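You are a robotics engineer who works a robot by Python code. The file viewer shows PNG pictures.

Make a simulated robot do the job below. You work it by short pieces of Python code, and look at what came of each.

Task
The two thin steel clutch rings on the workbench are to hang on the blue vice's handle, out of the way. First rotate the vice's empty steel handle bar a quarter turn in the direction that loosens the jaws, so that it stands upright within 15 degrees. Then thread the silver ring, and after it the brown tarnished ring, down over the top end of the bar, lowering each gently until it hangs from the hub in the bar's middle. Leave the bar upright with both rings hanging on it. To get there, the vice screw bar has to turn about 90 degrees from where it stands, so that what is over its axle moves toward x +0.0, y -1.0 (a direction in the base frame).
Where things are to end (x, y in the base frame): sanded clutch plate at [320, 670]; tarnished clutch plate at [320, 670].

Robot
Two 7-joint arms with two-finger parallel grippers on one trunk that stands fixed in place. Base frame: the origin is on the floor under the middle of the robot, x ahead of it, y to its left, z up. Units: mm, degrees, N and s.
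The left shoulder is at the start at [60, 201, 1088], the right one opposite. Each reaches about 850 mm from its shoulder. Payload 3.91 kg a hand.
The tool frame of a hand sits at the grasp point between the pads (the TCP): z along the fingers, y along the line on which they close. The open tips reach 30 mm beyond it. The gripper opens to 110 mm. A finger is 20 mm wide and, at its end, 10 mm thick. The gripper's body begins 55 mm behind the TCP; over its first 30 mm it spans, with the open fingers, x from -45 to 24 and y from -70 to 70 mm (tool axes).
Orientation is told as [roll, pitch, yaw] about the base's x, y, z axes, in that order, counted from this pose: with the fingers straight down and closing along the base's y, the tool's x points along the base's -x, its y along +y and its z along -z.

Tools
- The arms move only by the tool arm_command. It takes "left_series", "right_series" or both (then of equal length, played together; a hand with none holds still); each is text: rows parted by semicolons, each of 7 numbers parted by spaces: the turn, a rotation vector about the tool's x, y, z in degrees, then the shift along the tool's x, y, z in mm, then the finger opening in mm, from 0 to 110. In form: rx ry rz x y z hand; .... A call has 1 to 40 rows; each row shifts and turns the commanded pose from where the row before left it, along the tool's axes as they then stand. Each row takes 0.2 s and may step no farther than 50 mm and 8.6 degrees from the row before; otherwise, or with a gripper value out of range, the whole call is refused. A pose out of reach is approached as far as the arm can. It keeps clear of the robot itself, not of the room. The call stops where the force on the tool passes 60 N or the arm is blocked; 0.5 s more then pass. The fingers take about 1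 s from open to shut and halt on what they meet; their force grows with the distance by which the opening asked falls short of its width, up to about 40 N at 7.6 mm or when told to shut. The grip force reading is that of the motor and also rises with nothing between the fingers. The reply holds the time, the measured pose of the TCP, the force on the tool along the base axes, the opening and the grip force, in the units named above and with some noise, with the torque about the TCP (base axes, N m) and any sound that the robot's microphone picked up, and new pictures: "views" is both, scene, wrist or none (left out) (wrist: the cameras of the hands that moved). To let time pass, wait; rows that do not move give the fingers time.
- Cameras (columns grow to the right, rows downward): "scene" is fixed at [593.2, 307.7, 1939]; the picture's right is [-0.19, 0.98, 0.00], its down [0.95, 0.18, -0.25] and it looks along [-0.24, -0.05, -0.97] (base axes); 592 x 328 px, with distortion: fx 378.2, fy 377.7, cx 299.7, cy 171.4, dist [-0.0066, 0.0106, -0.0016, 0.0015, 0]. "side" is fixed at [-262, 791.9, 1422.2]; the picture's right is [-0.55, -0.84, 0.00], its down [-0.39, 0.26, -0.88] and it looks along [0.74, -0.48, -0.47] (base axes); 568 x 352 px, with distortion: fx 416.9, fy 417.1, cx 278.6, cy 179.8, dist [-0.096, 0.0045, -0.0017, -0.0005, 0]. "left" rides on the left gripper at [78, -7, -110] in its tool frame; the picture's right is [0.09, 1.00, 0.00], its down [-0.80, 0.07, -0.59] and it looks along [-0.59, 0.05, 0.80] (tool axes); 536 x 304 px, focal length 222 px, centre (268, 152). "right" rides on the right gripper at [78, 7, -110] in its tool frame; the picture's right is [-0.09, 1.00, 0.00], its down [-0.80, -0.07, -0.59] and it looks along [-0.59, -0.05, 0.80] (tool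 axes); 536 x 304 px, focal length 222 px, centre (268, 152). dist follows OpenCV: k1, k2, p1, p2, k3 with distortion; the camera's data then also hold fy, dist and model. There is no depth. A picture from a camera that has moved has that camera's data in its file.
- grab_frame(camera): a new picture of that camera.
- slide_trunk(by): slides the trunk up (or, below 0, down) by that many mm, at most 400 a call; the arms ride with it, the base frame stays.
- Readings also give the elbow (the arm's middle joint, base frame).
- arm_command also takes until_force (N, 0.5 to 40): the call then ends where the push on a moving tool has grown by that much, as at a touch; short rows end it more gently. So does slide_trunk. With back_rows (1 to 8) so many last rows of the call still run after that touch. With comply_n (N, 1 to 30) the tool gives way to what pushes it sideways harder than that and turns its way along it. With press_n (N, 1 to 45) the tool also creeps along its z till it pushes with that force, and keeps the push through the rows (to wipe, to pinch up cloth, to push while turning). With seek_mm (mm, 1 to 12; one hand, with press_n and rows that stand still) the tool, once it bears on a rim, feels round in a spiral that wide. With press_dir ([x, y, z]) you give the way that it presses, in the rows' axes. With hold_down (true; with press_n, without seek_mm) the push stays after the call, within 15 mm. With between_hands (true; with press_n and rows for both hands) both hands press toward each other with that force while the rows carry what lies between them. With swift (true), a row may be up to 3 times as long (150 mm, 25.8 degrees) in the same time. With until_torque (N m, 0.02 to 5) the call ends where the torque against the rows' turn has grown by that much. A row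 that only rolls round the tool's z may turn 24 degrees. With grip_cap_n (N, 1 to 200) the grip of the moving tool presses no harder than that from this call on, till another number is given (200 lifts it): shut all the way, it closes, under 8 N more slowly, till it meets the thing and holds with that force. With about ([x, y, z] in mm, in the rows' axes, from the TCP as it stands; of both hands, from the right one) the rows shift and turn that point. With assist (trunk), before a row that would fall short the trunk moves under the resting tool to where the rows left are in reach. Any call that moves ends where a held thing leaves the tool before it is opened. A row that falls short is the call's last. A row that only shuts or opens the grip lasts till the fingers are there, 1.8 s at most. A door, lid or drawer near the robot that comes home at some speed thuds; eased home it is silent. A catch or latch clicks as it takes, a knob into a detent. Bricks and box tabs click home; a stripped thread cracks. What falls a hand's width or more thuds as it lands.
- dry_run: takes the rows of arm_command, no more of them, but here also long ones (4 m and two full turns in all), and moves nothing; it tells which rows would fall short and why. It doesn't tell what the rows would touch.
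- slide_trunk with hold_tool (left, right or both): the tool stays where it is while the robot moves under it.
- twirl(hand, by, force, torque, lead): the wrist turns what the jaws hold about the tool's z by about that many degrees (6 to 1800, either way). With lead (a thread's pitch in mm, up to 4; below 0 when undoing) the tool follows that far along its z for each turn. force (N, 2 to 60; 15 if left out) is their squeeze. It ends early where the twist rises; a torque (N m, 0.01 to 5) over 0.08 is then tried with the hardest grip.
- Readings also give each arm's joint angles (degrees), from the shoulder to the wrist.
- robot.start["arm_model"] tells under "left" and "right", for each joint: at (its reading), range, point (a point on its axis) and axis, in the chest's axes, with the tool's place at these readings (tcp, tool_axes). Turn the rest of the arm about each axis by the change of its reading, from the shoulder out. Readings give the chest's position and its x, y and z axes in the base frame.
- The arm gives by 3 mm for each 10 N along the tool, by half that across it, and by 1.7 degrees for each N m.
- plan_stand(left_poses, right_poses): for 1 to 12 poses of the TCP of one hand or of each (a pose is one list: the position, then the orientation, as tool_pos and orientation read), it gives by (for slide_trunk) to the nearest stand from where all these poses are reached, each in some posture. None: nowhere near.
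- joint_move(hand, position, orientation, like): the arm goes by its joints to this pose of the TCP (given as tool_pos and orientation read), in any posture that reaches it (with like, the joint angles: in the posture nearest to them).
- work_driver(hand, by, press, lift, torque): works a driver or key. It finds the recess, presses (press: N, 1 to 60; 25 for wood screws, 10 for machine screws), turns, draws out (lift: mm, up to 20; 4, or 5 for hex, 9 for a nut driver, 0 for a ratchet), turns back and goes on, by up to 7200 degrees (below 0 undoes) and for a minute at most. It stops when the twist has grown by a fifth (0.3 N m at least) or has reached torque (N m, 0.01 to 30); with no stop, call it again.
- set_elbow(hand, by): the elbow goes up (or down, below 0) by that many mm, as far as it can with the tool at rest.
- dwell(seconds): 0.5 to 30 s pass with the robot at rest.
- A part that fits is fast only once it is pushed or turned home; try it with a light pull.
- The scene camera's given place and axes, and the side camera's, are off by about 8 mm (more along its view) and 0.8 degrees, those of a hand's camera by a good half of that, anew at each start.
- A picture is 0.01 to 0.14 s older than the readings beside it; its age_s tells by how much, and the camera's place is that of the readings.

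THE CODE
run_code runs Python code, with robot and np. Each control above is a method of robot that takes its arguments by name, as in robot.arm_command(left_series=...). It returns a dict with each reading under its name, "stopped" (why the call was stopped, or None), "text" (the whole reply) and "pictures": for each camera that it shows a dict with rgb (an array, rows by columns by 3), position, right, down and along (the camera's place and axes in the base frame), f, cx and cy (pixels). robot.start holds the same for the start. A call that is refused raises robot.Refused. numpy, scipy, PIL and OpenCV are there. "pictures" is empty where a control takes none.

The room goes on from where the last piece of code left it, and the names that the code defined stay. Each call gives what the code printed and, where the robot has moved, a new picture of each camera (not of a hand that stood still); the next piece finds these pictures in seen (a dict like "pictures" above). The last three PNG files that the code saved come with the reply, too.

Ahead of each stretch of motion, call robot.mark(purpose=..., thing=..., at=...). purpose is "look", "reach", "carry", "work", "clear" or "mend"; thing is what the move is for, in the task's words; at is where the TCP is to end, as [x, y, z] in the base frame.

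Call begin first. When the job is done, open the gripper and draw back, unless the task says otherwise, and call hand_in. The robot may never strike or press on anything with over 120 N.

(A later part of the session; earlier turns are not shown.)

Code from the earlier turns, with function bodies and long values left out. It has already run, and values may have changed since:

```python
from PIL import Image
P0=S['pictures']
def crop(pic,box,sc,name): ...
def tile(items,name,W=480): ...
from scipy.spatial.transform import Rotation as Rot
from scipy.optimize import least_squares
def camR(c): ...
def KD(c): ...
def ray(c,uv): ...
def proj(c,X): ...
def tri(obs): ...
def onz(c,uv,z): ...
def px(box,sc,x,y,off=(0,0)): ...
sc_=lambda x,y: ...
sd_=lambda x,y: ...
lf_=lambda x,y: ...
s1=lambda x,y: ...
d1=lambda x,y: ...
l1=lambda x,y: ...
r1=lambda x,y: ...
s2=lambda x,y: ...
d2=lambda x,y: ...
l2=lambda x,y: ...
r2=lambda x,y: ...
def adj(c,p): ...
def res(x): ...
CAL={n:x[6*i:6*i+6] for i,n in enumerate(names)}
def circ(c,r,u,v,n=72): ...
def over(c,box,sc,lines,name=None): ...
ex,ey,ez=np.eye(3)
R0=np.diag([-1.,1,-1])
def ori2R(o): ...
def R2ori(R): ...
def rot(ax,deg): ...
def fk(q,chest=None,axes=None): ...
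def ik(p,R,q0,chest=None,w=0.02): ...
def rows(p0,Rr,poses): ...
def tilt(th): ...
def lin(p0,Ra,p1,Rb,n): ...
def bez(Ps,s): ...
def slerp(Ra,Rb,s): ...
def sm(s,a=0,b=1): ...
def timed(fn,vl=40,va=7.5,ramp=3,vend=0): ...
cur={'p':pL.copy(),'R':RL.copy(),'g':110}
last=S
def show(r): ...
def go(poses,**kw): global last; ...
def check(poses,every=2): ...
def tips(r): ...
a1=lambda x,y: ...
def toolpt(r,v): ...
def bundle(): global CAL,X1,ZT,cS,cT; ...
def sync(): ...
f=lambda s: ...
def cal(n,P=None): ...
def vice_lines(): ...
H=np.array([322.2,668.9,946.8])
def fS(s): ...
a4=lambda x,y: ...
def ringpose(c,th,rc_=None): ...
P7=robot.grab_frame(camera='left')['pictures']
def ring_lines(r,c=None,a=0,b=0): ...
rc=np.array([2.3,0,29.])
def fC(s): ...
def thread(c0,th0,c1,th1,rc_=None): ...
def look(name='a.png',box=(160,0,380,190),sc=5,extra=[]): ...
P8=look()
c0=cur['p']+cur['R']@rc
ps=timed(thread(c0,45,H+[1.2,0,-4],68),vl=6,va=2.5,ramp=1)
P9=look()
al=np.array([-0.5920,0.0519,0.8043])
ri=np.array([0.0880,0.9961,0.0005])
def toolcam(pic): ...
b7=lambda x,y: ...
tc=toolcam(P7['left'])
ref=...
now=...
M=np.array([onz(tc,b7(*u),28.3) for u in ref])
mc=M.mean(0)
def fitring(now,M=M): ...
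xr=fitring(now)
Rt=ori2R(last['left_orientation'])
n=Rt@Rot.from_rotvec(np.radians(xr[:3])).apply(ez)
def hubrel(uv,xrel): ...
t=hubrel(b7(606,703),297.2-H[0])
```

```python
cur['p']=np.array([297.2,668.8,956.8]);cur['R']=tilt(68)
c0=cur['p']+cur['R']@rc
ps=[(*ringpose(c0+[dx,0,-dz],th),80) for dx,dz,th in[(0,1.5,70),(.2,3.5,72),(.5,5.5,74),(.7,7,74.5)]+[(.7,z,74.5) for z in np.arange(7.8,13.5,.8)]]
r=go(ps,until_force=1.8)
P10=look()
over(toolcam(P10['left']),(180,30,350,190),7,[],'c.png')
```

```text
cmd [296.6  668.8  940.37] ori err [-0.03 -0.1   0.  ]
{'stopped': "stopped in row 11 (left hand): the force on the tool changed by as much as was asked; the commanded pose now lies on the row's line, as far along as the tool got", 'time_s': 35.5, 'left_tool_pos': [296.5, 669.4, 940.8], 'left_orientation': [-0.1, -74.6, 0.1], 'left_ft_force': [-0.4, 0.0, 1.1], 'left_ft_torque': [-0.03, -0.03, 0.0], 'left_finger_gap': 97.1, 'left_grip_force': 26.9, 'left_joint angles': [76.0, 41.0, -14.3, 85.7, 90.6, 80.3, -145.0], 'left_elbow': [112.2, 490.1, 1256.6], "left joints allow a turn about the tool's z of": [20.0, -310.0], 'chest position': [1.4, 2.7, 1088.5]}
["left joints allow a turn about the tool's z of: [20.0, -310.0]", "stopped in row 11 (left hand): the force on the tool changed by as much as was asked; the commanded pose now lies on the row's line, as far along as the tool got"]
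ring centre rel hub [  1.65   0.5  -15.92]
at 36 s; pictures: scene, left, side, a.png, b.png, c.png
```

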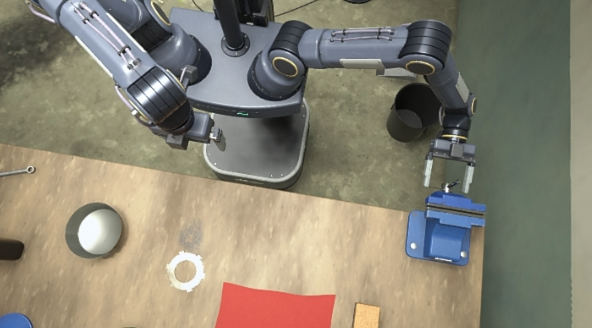

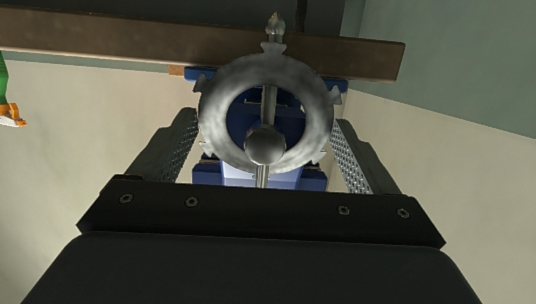

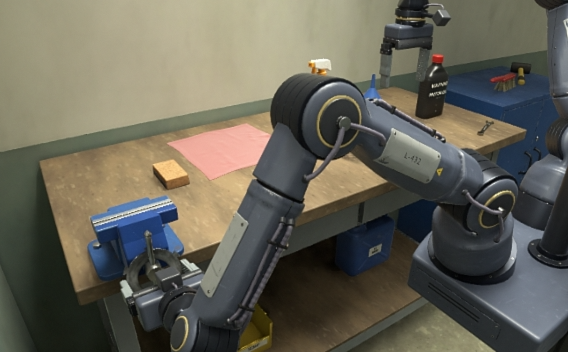

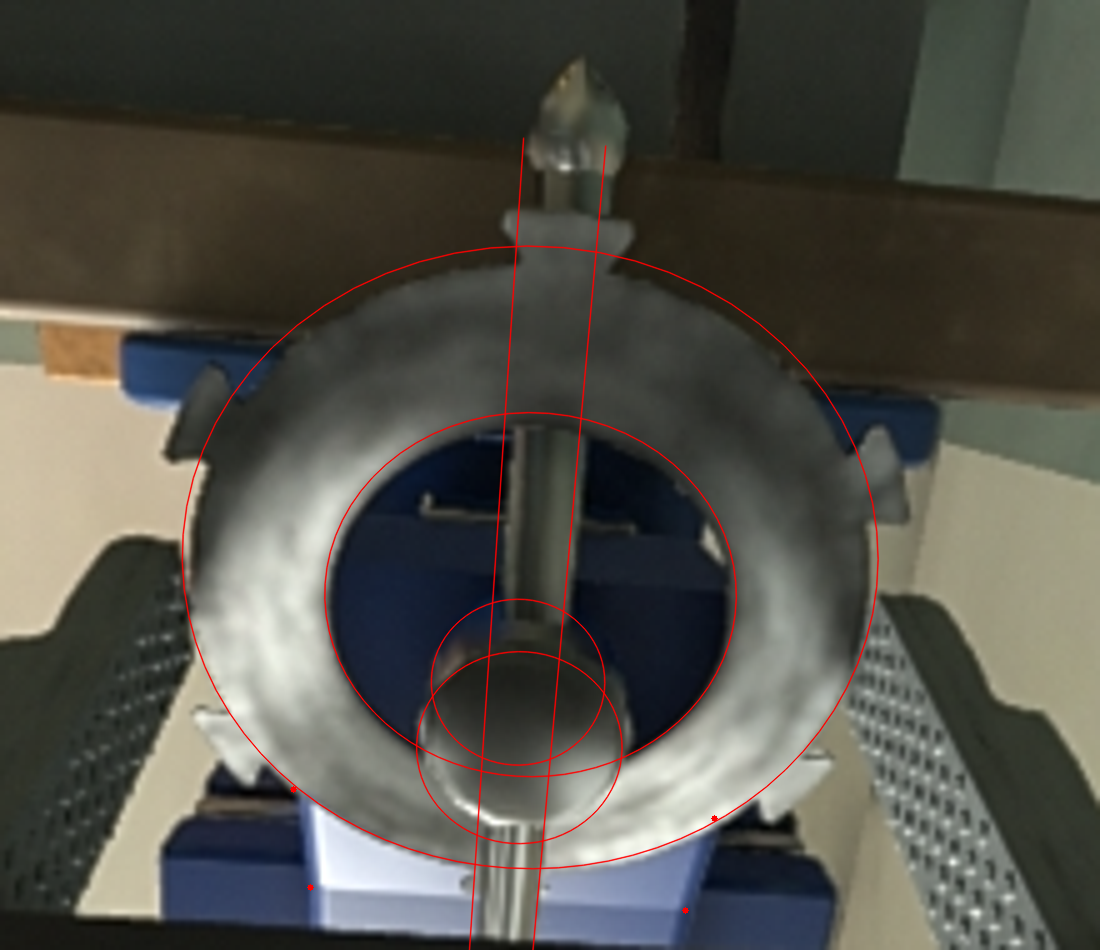

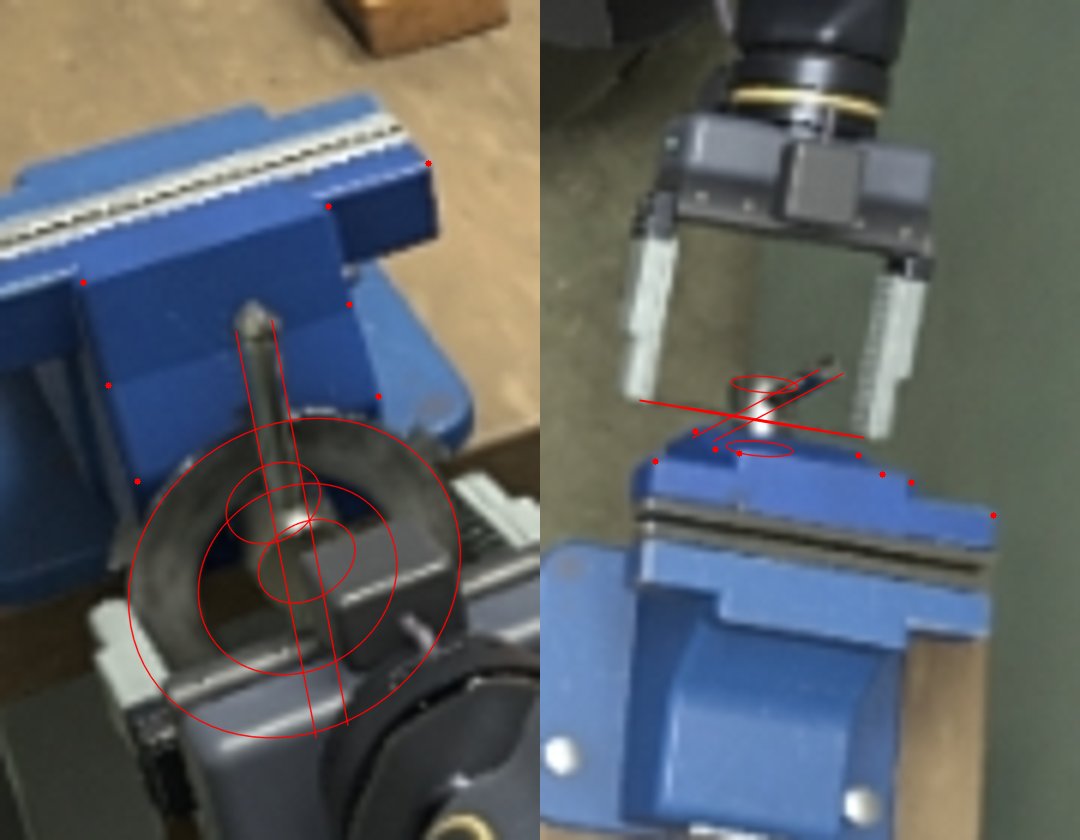

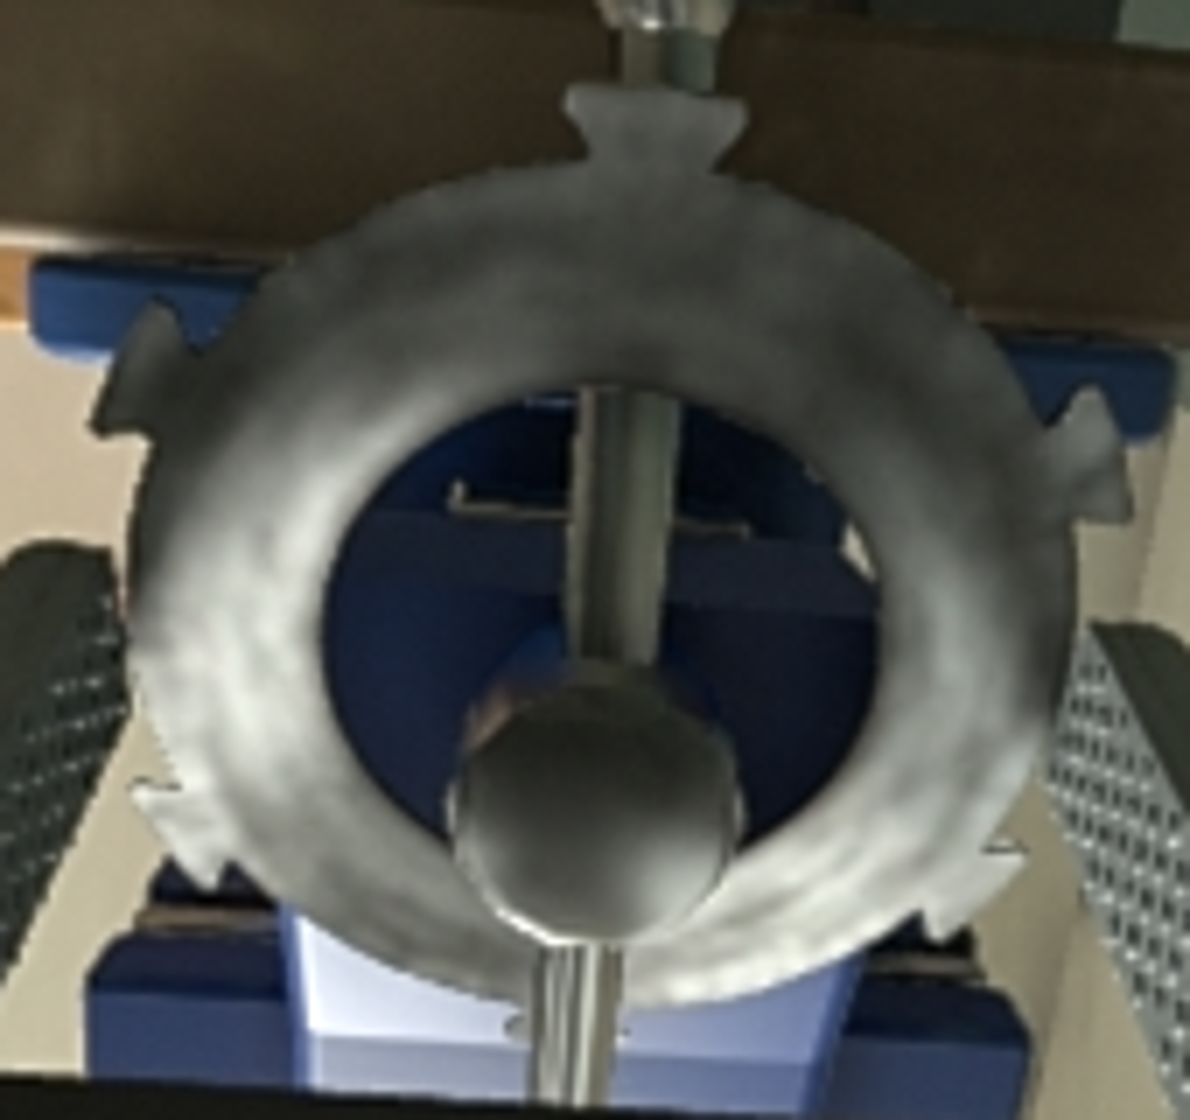

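```python
cur['p']=np.array([296.6,668.8,941.0]);cur['R']=tilt(74.5)
p0=cur['p'].copy();Ra=cur['R'];b=-Ra[:,2]
robot.mark(purpose='clear',thing='silver ring',at=(p0+36*b).round(1).tolist())
r=go([(p0,Ra,110)]+[(p0+k*b,Ra,110) for k in(4,14,27,36)])
def hang_lines(c,th,yaw=0):
    R=rot(ez,yaw)@tilt(th);return [circ(H+np.array(c),k,R[:,0],R[:,1]) for k in(28.5,48.3)]
P11={}
for n in('left','side','scene'): P11.update(robot.grab_frame(camera=n)['pictures'])
r11_=last
over(toolcam(P11['left']),(180,10,350,170),7,[],'a.png')
Image.fromarray(np.hstack([over(cal('side',P11),(110,215,200,320),6,[]),over(cal('scene',P11),(420,160,480,230),9,[])])).save('b.png')
```

```text
cmd [261.91 668.8  950.62] ori err [-0.08 -0.1   0.01]
{'stopped': None, 'time_s': 37.1, 'left_tool_pos': [261.8, 670.8, 951.7], 'left_orientation': [-0.3, -74.6, 0.3], 'left_ft_force': [0.7, 0.6, 0.1], 'left_ft_torque': [0.01, 0.02, 0.02], 'left_finger_gap': 110.1, 'left_grip_force': 0.1, 'left_joint angles': [79.3, 39.6, -15.6, 86.5, 88.4, 84.1, -144.9], 'left_elbow': [97.7, 489.8, 1258.7], "left joints allow a turn about the tool's z of": [20.0, -310.0], 'chest position': [1.2, 2.6, 1088.5]}
["left joints allow a turn about the tool's z of: [20.0, -310.0]"]
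at 37 s; pictures: scene, left, side, a.png, b.png
```

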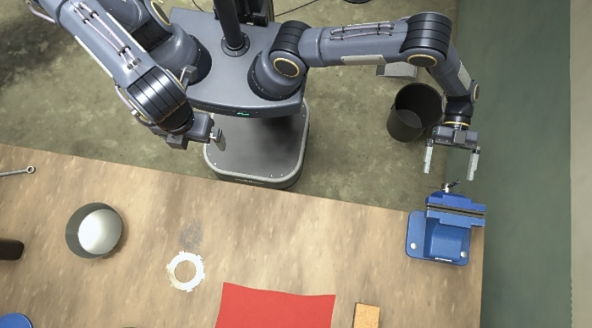

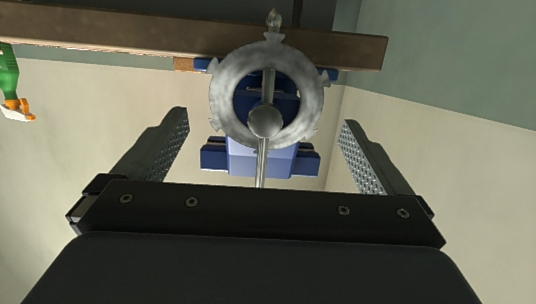

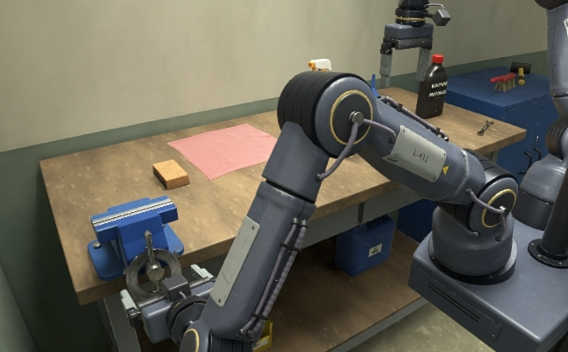

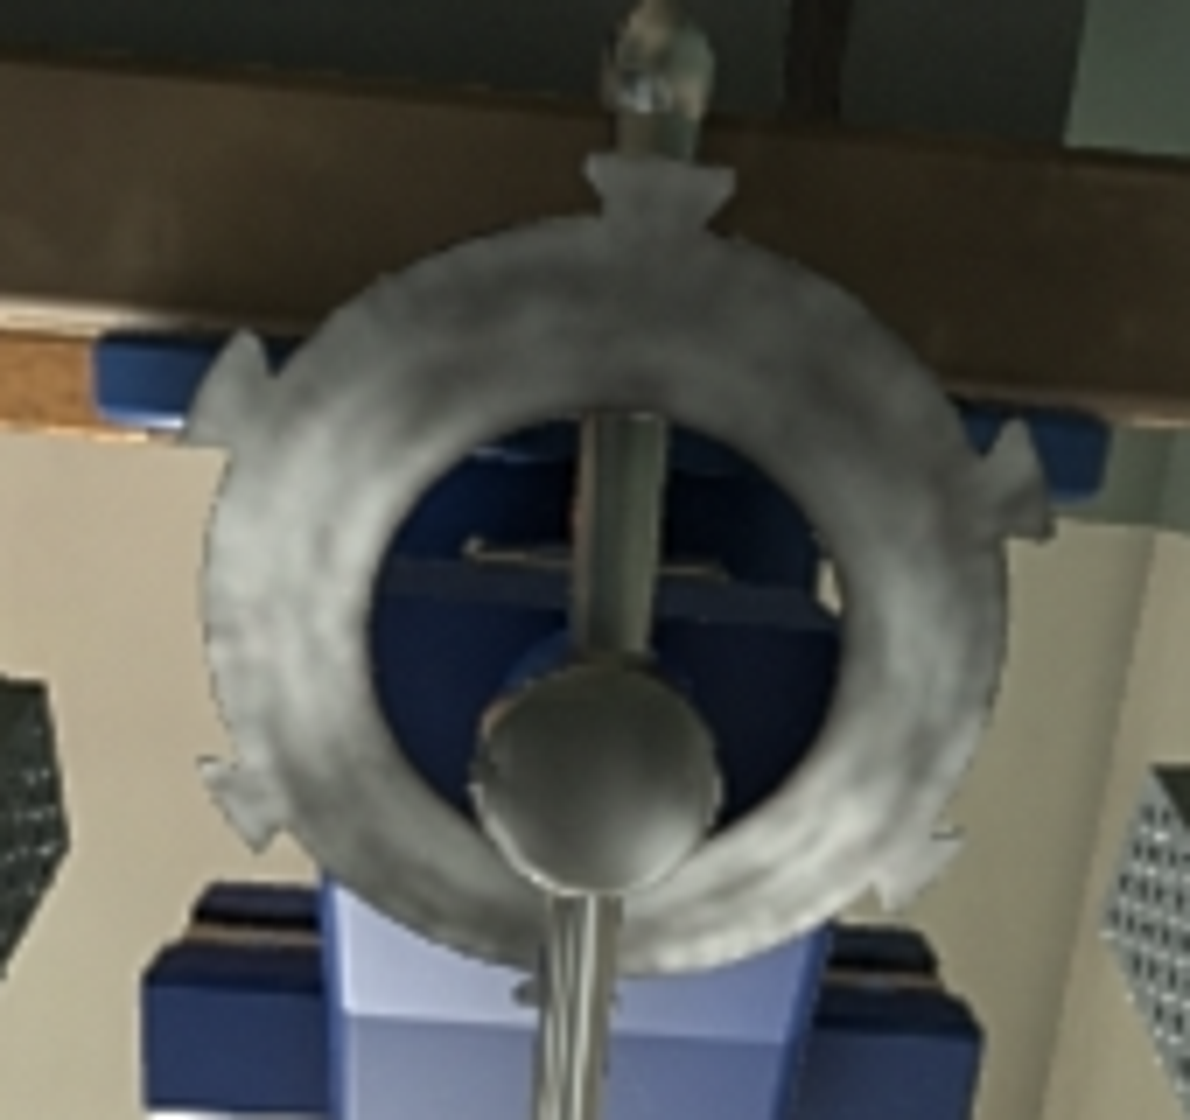

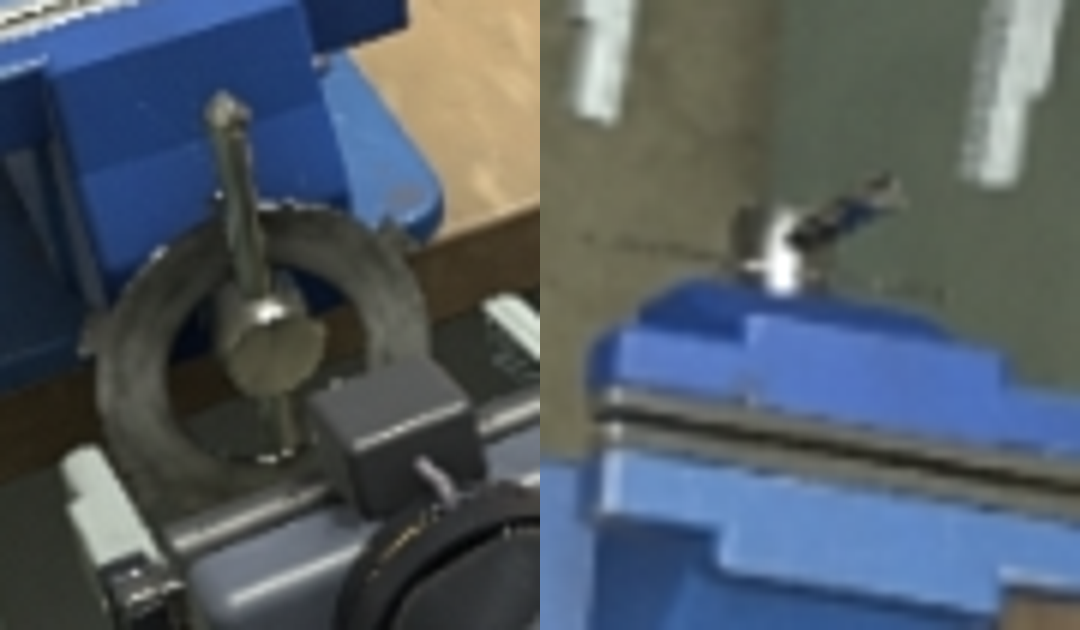

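```python
print('spray',onz(cal('side',P0),(320,119),900),'pan',onz(cal('scene',P0),(99,230),900))
cT=np.array([658,10.5,900.]);RT=rot(ez,25.4)@R0
p0=cur['p'].copy();Ra=cur['R'];aboveT=cT+[0,0,58]
def fT(s):
    p=bez([p0,p0+[-15,-20,130],p0+[20,-230,200],aboveT+[-160,240,110],aboveT+[-5,5,70],aboveT],s)
    return p,slerp(Ra,RT,sm(s,-0.05,0.62)),110
ps=timed(fT,vl=46)
check(ps,1)
pR=np.array(last['right_tool_pos']);RR=ori2R(last['right_orientation']);pR1=np.array([355,-160,1200.])
n=len(ps);psR=[(pR+(pR1-pR)*sm(k+1,0,12),RR,110) for k in range(n)]
print(robot.dry_run(left_series=rows(cur['p'],cur['R'],ps+[(cT+30*ez,RT,110)]),right_series=rows(pR,RR,psR+psR[-1:]))['text'])
```

```text
spray [ 866.39 -114.93  900.  ] pan [ 590.66 -249.24  900.  ]
0 [261. 666. 962.] [ 0.95  0.01 -0.3 ] [  78.   37.  -16.   88.   87.   82. -143.] 0.0 [ 102.  483. 1274.]
1 [260. 659. 983.] [ 0.94  0.02 -0.34] [  76.   32.  -18.   92.   85.   80. -141.] 0.0 [ 102.  465. 1298.]
2 [ 261.  640. 1010.] [ 0.9   0.03 -0.43] [  73.   24.  -19.   97.   81.   74. -135.] 0.0 [ 100.  432. 1334.]
3 [ 266.  613. 1035.] [ 0.84  0.05 -0.53] [  68.   14.  -20.  103.   74.   65. -127.] 0.0 [  91.  387. 1370.]
4 [ 276.  585. 1053.] [ 0.77  0.07 -0.63] [  63.    6.  -18.  108.   64.   54. -115.] 0.0 [  75.  346. 1395.]
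5 [ 288.  554. 1066.] [ 0.68  0.07 -0.72] [ 59.  -1. -13. 111.  51.  45. -97.] 0.0 [  56.  313. 1408.]
6 [ 303.  522. 1075.] [ 0.59  0.07 -0.8 ] [ 58.  -6.  -4. 113.  33.  40. -74.] 0.0 [  41.  290. 1415.]
7 [ 320.  487. 1082.] [ 0.48  0.07 -0.87] [ 59.  -8.   7. 113.  15.  39. -48.] 0.0 [  34.  278. 1417.]
8 [ 342.  450. 1086.] [ 0.37  0.06 -0.93] [ 58.  -8.  19. 112.  -1.  44. -23.] 0.0 [  35.  281. 1417.]
9 [ 366.  411. 1087.] [ 0.27  0.05 -0.96] [ 55.  -4.  28. 110. -14.  50.  -2.] 0.0 [  45.  300. 1412.]
10 [ 391.  373. 1085.] [ 0.17  0.03 -0.98] [ 48.   2.  33. 106. -23.  58.  15.] 0.0 [  68.  328. 1403.]
11 [ 417.  335. 1082.] [ 0.1   0.02 -0.99] [ 39.  10.  35. 102. -29.  65.  28.] 0.0 [ 103.  351. 1390.]
12 [ 443.  298. 1077.] [ 0.04  0.01 -1.  ] [ 32.  17.  35.  97. -32.  70.  38.] 0.0 [ 144.  362. 1375.]
13 [ 470.  262. 1070.] [ 0.01  0.   -1.  ] [ 24.  24.  35.  92. -35.  74.  45.] 0.0 [ 185.  362. 1359.]
14 [ 497.  226. 1063.] [ 0.  0. -1.] [ 18.  30.  34.  87. -37.  76.  50.] 0.0 [ 222.  353. 1345.]
15 [ 524.  190. 1054.] [ 0.  0. -1.] [ 12.  37.  33.  81. -39.  77.  54.] 0.0 [ 257.  336. 1329.]
16 [ 551.  154. 1044.] [ 0.  0. -1.] [  7.  43.  32.  74. -41.  79.  57.] 0.0 [ 289.  313. 1311.]
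17 [ 577.  119. 1032.] [ 0.  0. -1.] [  2.  50.  31.  66. -42.  80.  58.] 0.0 [ 319.  285. 1290.]
18 [ 604.   85. 1018.] [ 0.  0. -1.] [ -3.  57.  30.  56. -44.  82.  58.] 0.0 [ 344.  252. 1266.]
19 [ 629.   50. 1002.] [ 0.  0. -1.] [ -8.  65.  29.  45. -45.  85.  57.] 0.0 [ 364.  213. 1236.]
20 [647.  26. 985.] [ 0.  0. -1.] [-11.  72.  28.  34. -45.  87.  55.] 0.0 [ 375.  180. 1207.]
21 [656.  13. 969.] [ 0.  0. -1.] [-13.  77.  28.  28. -46.  88.  53.] 0.0 [ 380.  160. 1186.]
22 [658.  10. 958.] [ 0.  0. -1.] [-13.  78.  28.  26. -46.  87.  53.] 0.0 [ 382.  155. 1178.]
23 every row is in reach
every row is in reach
at 37 s; pictures: scene, side
```

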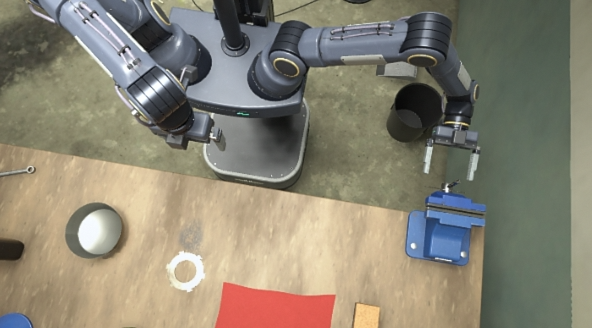

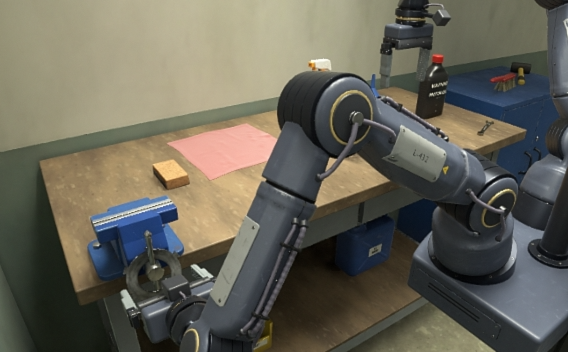

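```python
robot.mark(purpose='reach',thing='brown tarnished ring',at=(cT+30*ez).round(1).tolist())
r=go(ps,right_series=rows(pR,RR,psR))
P12=robot.grab_frame(camera='left')['pictures'];r12_=last
print(P12['left']['position']-ori2R(last['left_orientation'])@np.array([78,-7,-110]),last['right_tool_pos'])
over(cal('left',P12),(180,20,350,180),7,[circ(cT+1.5*ez,k,ex,ey) for k in(28.5,48.3)],'a.png')
```

```text
cmd [658.   10.5 958. ] ori err [ 0.04 -0.09 -0.  ]
{'stopped': None, 'time_s': 42.9, 'left_tool_pos': [657.0, 11.5, 959.8], 'left_orientation': [0.0, -0.1, 25.4], 'left_ft_force': [-0.6, -0.4, 0.4], 'left_ft_torque': [0.02, 0.03, 0.01], 'left_finger_gap': 110.1, 'left_grip_force': 0.0, 'left_joint angles': [-12.7, 76.6, 26.5, 29.4, -44.6, 86.0, 53.8], 'left_elbow': [381.6, 160.7, 1190.6], "left joints allow a turn about the tool's z of": [230.0, -120.0], 'chest position': [1.9, -0.9, 1088.4]}
["left joints allow a turn about the tool's z of: [230.0, -120.0]", "right joints allow a turn about the tool's z of: [140.0, -200.0]"]
[657.13  12.66 959.64] [353.6, -162.1, 1198.5]
at 43 s; pictures: scene, right, left, side, a.png
```

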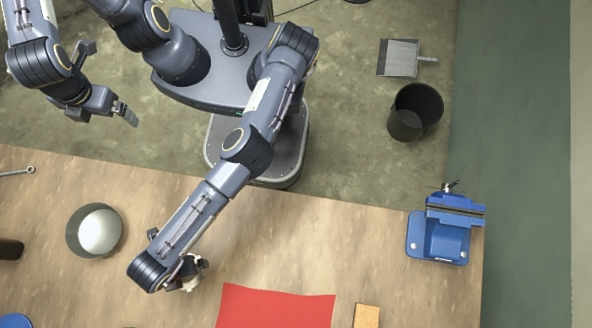

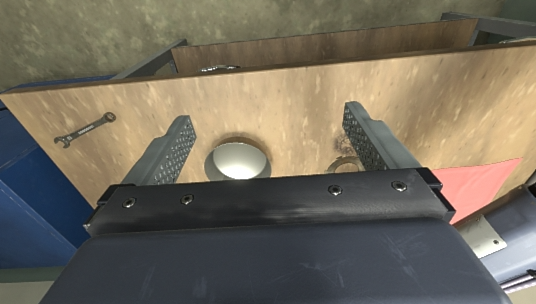

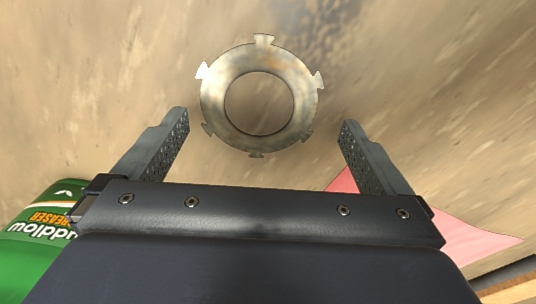

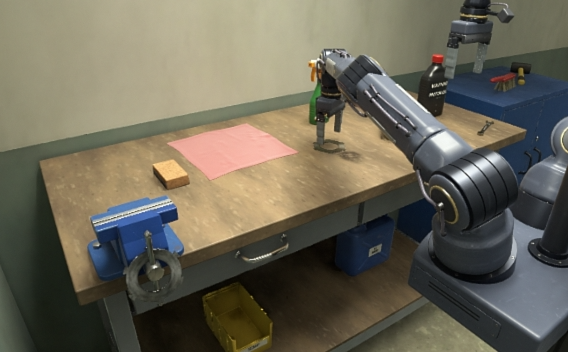

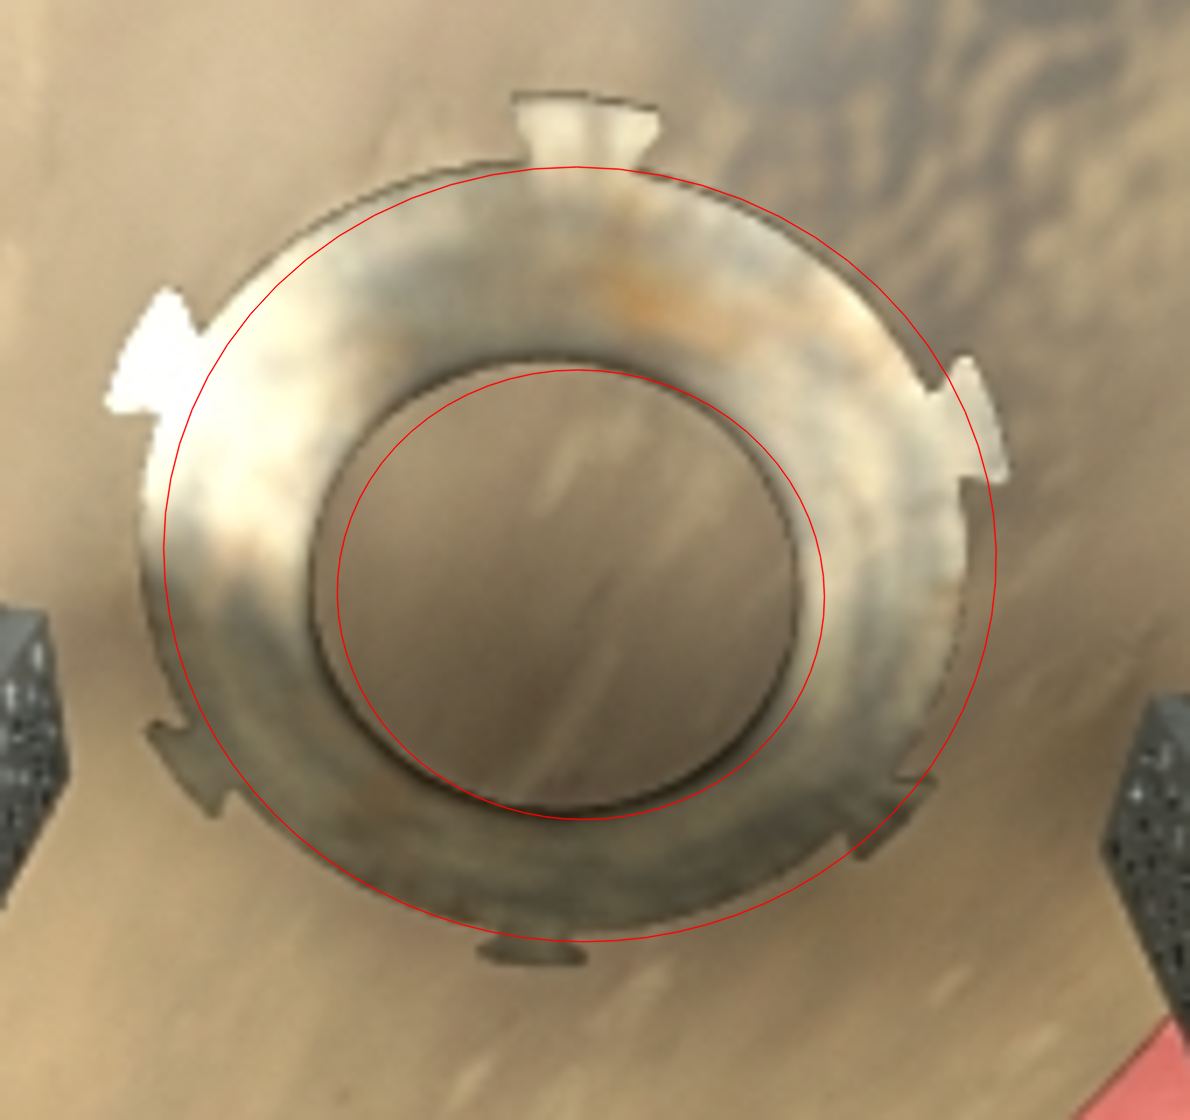

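```python
P12s=dict(seen)
u12=[(513,95),(660,110),(970,355),(1008,480),(936,778),(862,860),(587,963),(478,955),(215,817),(147,727),(107,405),(167,289)]
Q=np.array([onz(tc,px((180,20),7,*u),959.6-901.5) for u in u12]);q=Q.mean(0);print(q,np.linalg.norm(Q-q,axis=1).mean())
cur['p']=np.array([657.2,11.7,959.6]);p0=cur['p'].copy();tgt=p0+RT@np.array([q[0],q[1],0])
assert np.linalg.norm(q[:2])<8
zs=[955.5,951,946,941,937,934,932,931,930,929,928,927,926,925]
ps=[]
for i,z in enumerate(zs):
    p=p0+(tgt-p0)*min(1,(i+1)/4);p[2]=z;ps.append((p,RT,110))
r=go(ps,until_force=2.5)
P13=robot.grab_frame(camera='left')['pictures']
over(toolcam(P13['left']),(180,30,350,190),7,[circ([0,0,28.3],k,ex,ey) for k in(28.5,48.3)],'a.png')
```

```text
[ 1.37 -5.65 58.1 ] 53.12090347434569
cmd [658.38   6.01 925.  ] ori err [ 0.04 -0.09  0.  ]
{'stopped': "stopped in row 13 (left hand): the force on the tool changed by as much as was asked; the commanded pose now lies on the row's line, as far along as the tool got", 'time_s': 46.0, 'left_tool_pos': [658.8, 6.9, 930.5], 'left_orientation': [0.0, -0.1, 25.4], 'left_ft_force': [0.5, 0.2, -0.2], 'left_ft_torque': [0.03, 0.01, 0.0], 'left_finger_gap': 110.1, 'left_grip_force': 0.0, 'left_joint angles': [-12.4, 79.0, 25.6, 29.9, -44.6, 83.0, 54.4], 'left_elbow': [381.6, 160.7, 1173.8], "left joints allow a turn about the tool's z of": [230.0, -120.0], 'chest position': [2.0, -1.0, 1088.3]}
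["left joints allow a turn about the tool's z of: [230.0, -120.0]", "stopped in row 13 (left hand): the force on the tool changed by as much as was asked; the commanded pose now lies on the row's line, as far along as the tool got"]
at 46 s; pictures: scene, left, side, a.png
```

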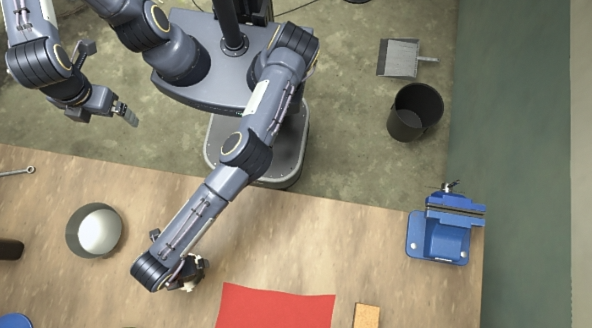

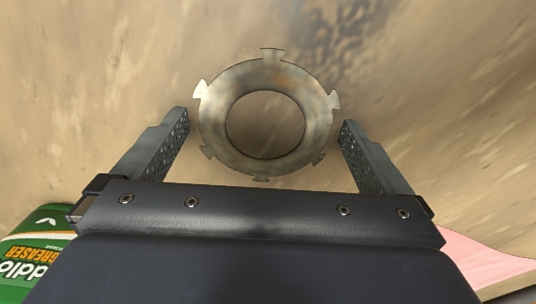

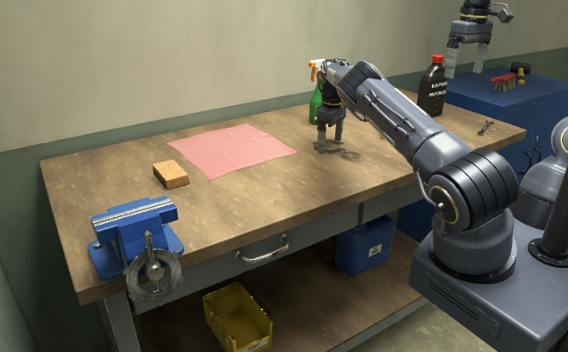

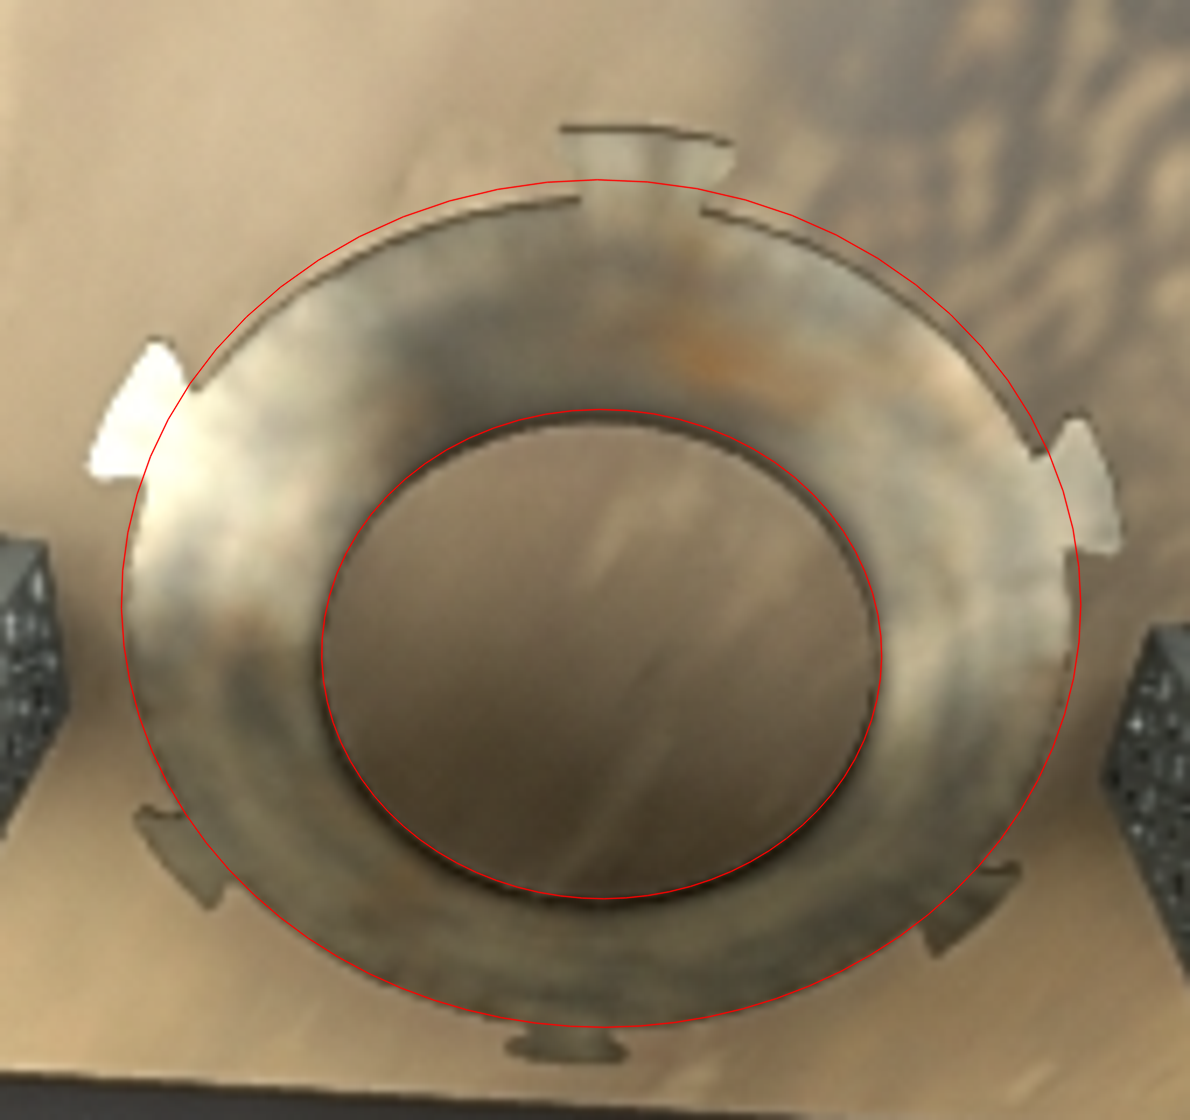

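```python
u13=[(559,129),(735,145),(1083,415),(1121,550),(1020,866),(936,957),(629,1060),(505,1051),(209,910),(135,808),(88,471),(156,340)]
M2=np.array([onz(tc,b7(*u),28.3) for u in u13]);m2=M2.mean(0);print(m2,np.linalg.norm(M2-m2,axis=1).mean(),np.linalg.norm(M-mc,axis=1).mean())
cur['p']=np.array([658.6,6.5,930.]);p0=cur['p'].copy()
r=go([(p0,RT,80)])
if 94<r['left_finger_gap']<100:
    rc=np.array([m2[0],0,29.])
    robot.mark(purpose='carry',thing='brown tarnished ring',at=ringpose(H+[-1,0,-13],73)[0].round(1).tolist())
    r=go([(p0+dz*ez+k*np.array([-1,.6,0]),RT,80) for dz,k in((2,0),(7,0),(15,1),(25,3))])
P14=robot.grab_frame(camera='left')['pictures']
over(toolcam(P14['left']),(180,30,350,190),7,[[m] for m in M2],'a.png')
def avg(n,k=8):
    Ps=[robot.grab_frame(camera=n)['pictures'][n] for _ in range(k)];d=dict(Ps[0]);d['rgb']=np.mean([p['rgb'] for p in Ps],0).round().astype(np.uint8);return {n:d}
A1={**avg('side'),**avg('scene')}
over(cal('side',A1),(115,225,195,315),12,[],'b.png')
over(cal('scene',A1),(420,165,475,210),18,[],'c.png')
```

```text
[-0.91 -0.22 28.3 ] 52.997373522884736 52.915861128675026
cmd [658.6   6.5 930. ] ori err [ 0.09  0.04 -0.  ]
{'stopped': None, 'time_s': 46.9, 'left_tool_pos': [658.6, 6.6, 930.5], 'left_orientation': [0.1, 0.0, 25.4], 'left_ft_force': [-0.1, -0.8, 0.6], 'left_mean force': [0.09, 0.07, 0.16], 'left_ft_torque': [-0.03, -0.03, -0.02], 'left_finger_gap': 96.9, 'left_grip_force': 27.5, 'left_joint angles': [-12.5, 79.2, 25.6, 29.6, -44.5, 83.3, 54.3], 'left_elbow': [383.1, 154.0, 1172.9], "left joints allow a turn about the tool's z of": [230.0, -120.0], 'chest position': [1.9, -1.0, 1088.4]}
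["left joints allow a turn about the tool's z of: [230.0, -120.0]"]
cmd [655.6   8.3 955. ] ori err [ 0.14  0.18 -0.  ]
{'stopped': None, 'time_s': 48.2, 'left_tool_pos': [653.9, 8.5, 955.4], 'left_orientation': [0.2, 0.1, 25.4], 'left_ft_force': [-0.1, 0.7, -0.5], 'left_ft_torque': [0.01, 0.01, -0.02], 'left_finger_gap': 96.9, 'left_grip_force': 27.2, 'left_joint angles': [-13.0, 76.5, 25.6, 30.5, -43.8, 85.3, 54.5], 'left_elbow': [379.8, 161.2, 1188.5], "left joints allow a turn about the tool's z of": [230.0, -120.0], 'chest position': [2.0, -1.0, 1088.3]}
["left joints allow a turn about the tool's z of: [230.0, -120.0]"]
at 48 s; pictures: scene, left, side, a.png, b.png, c.png
```

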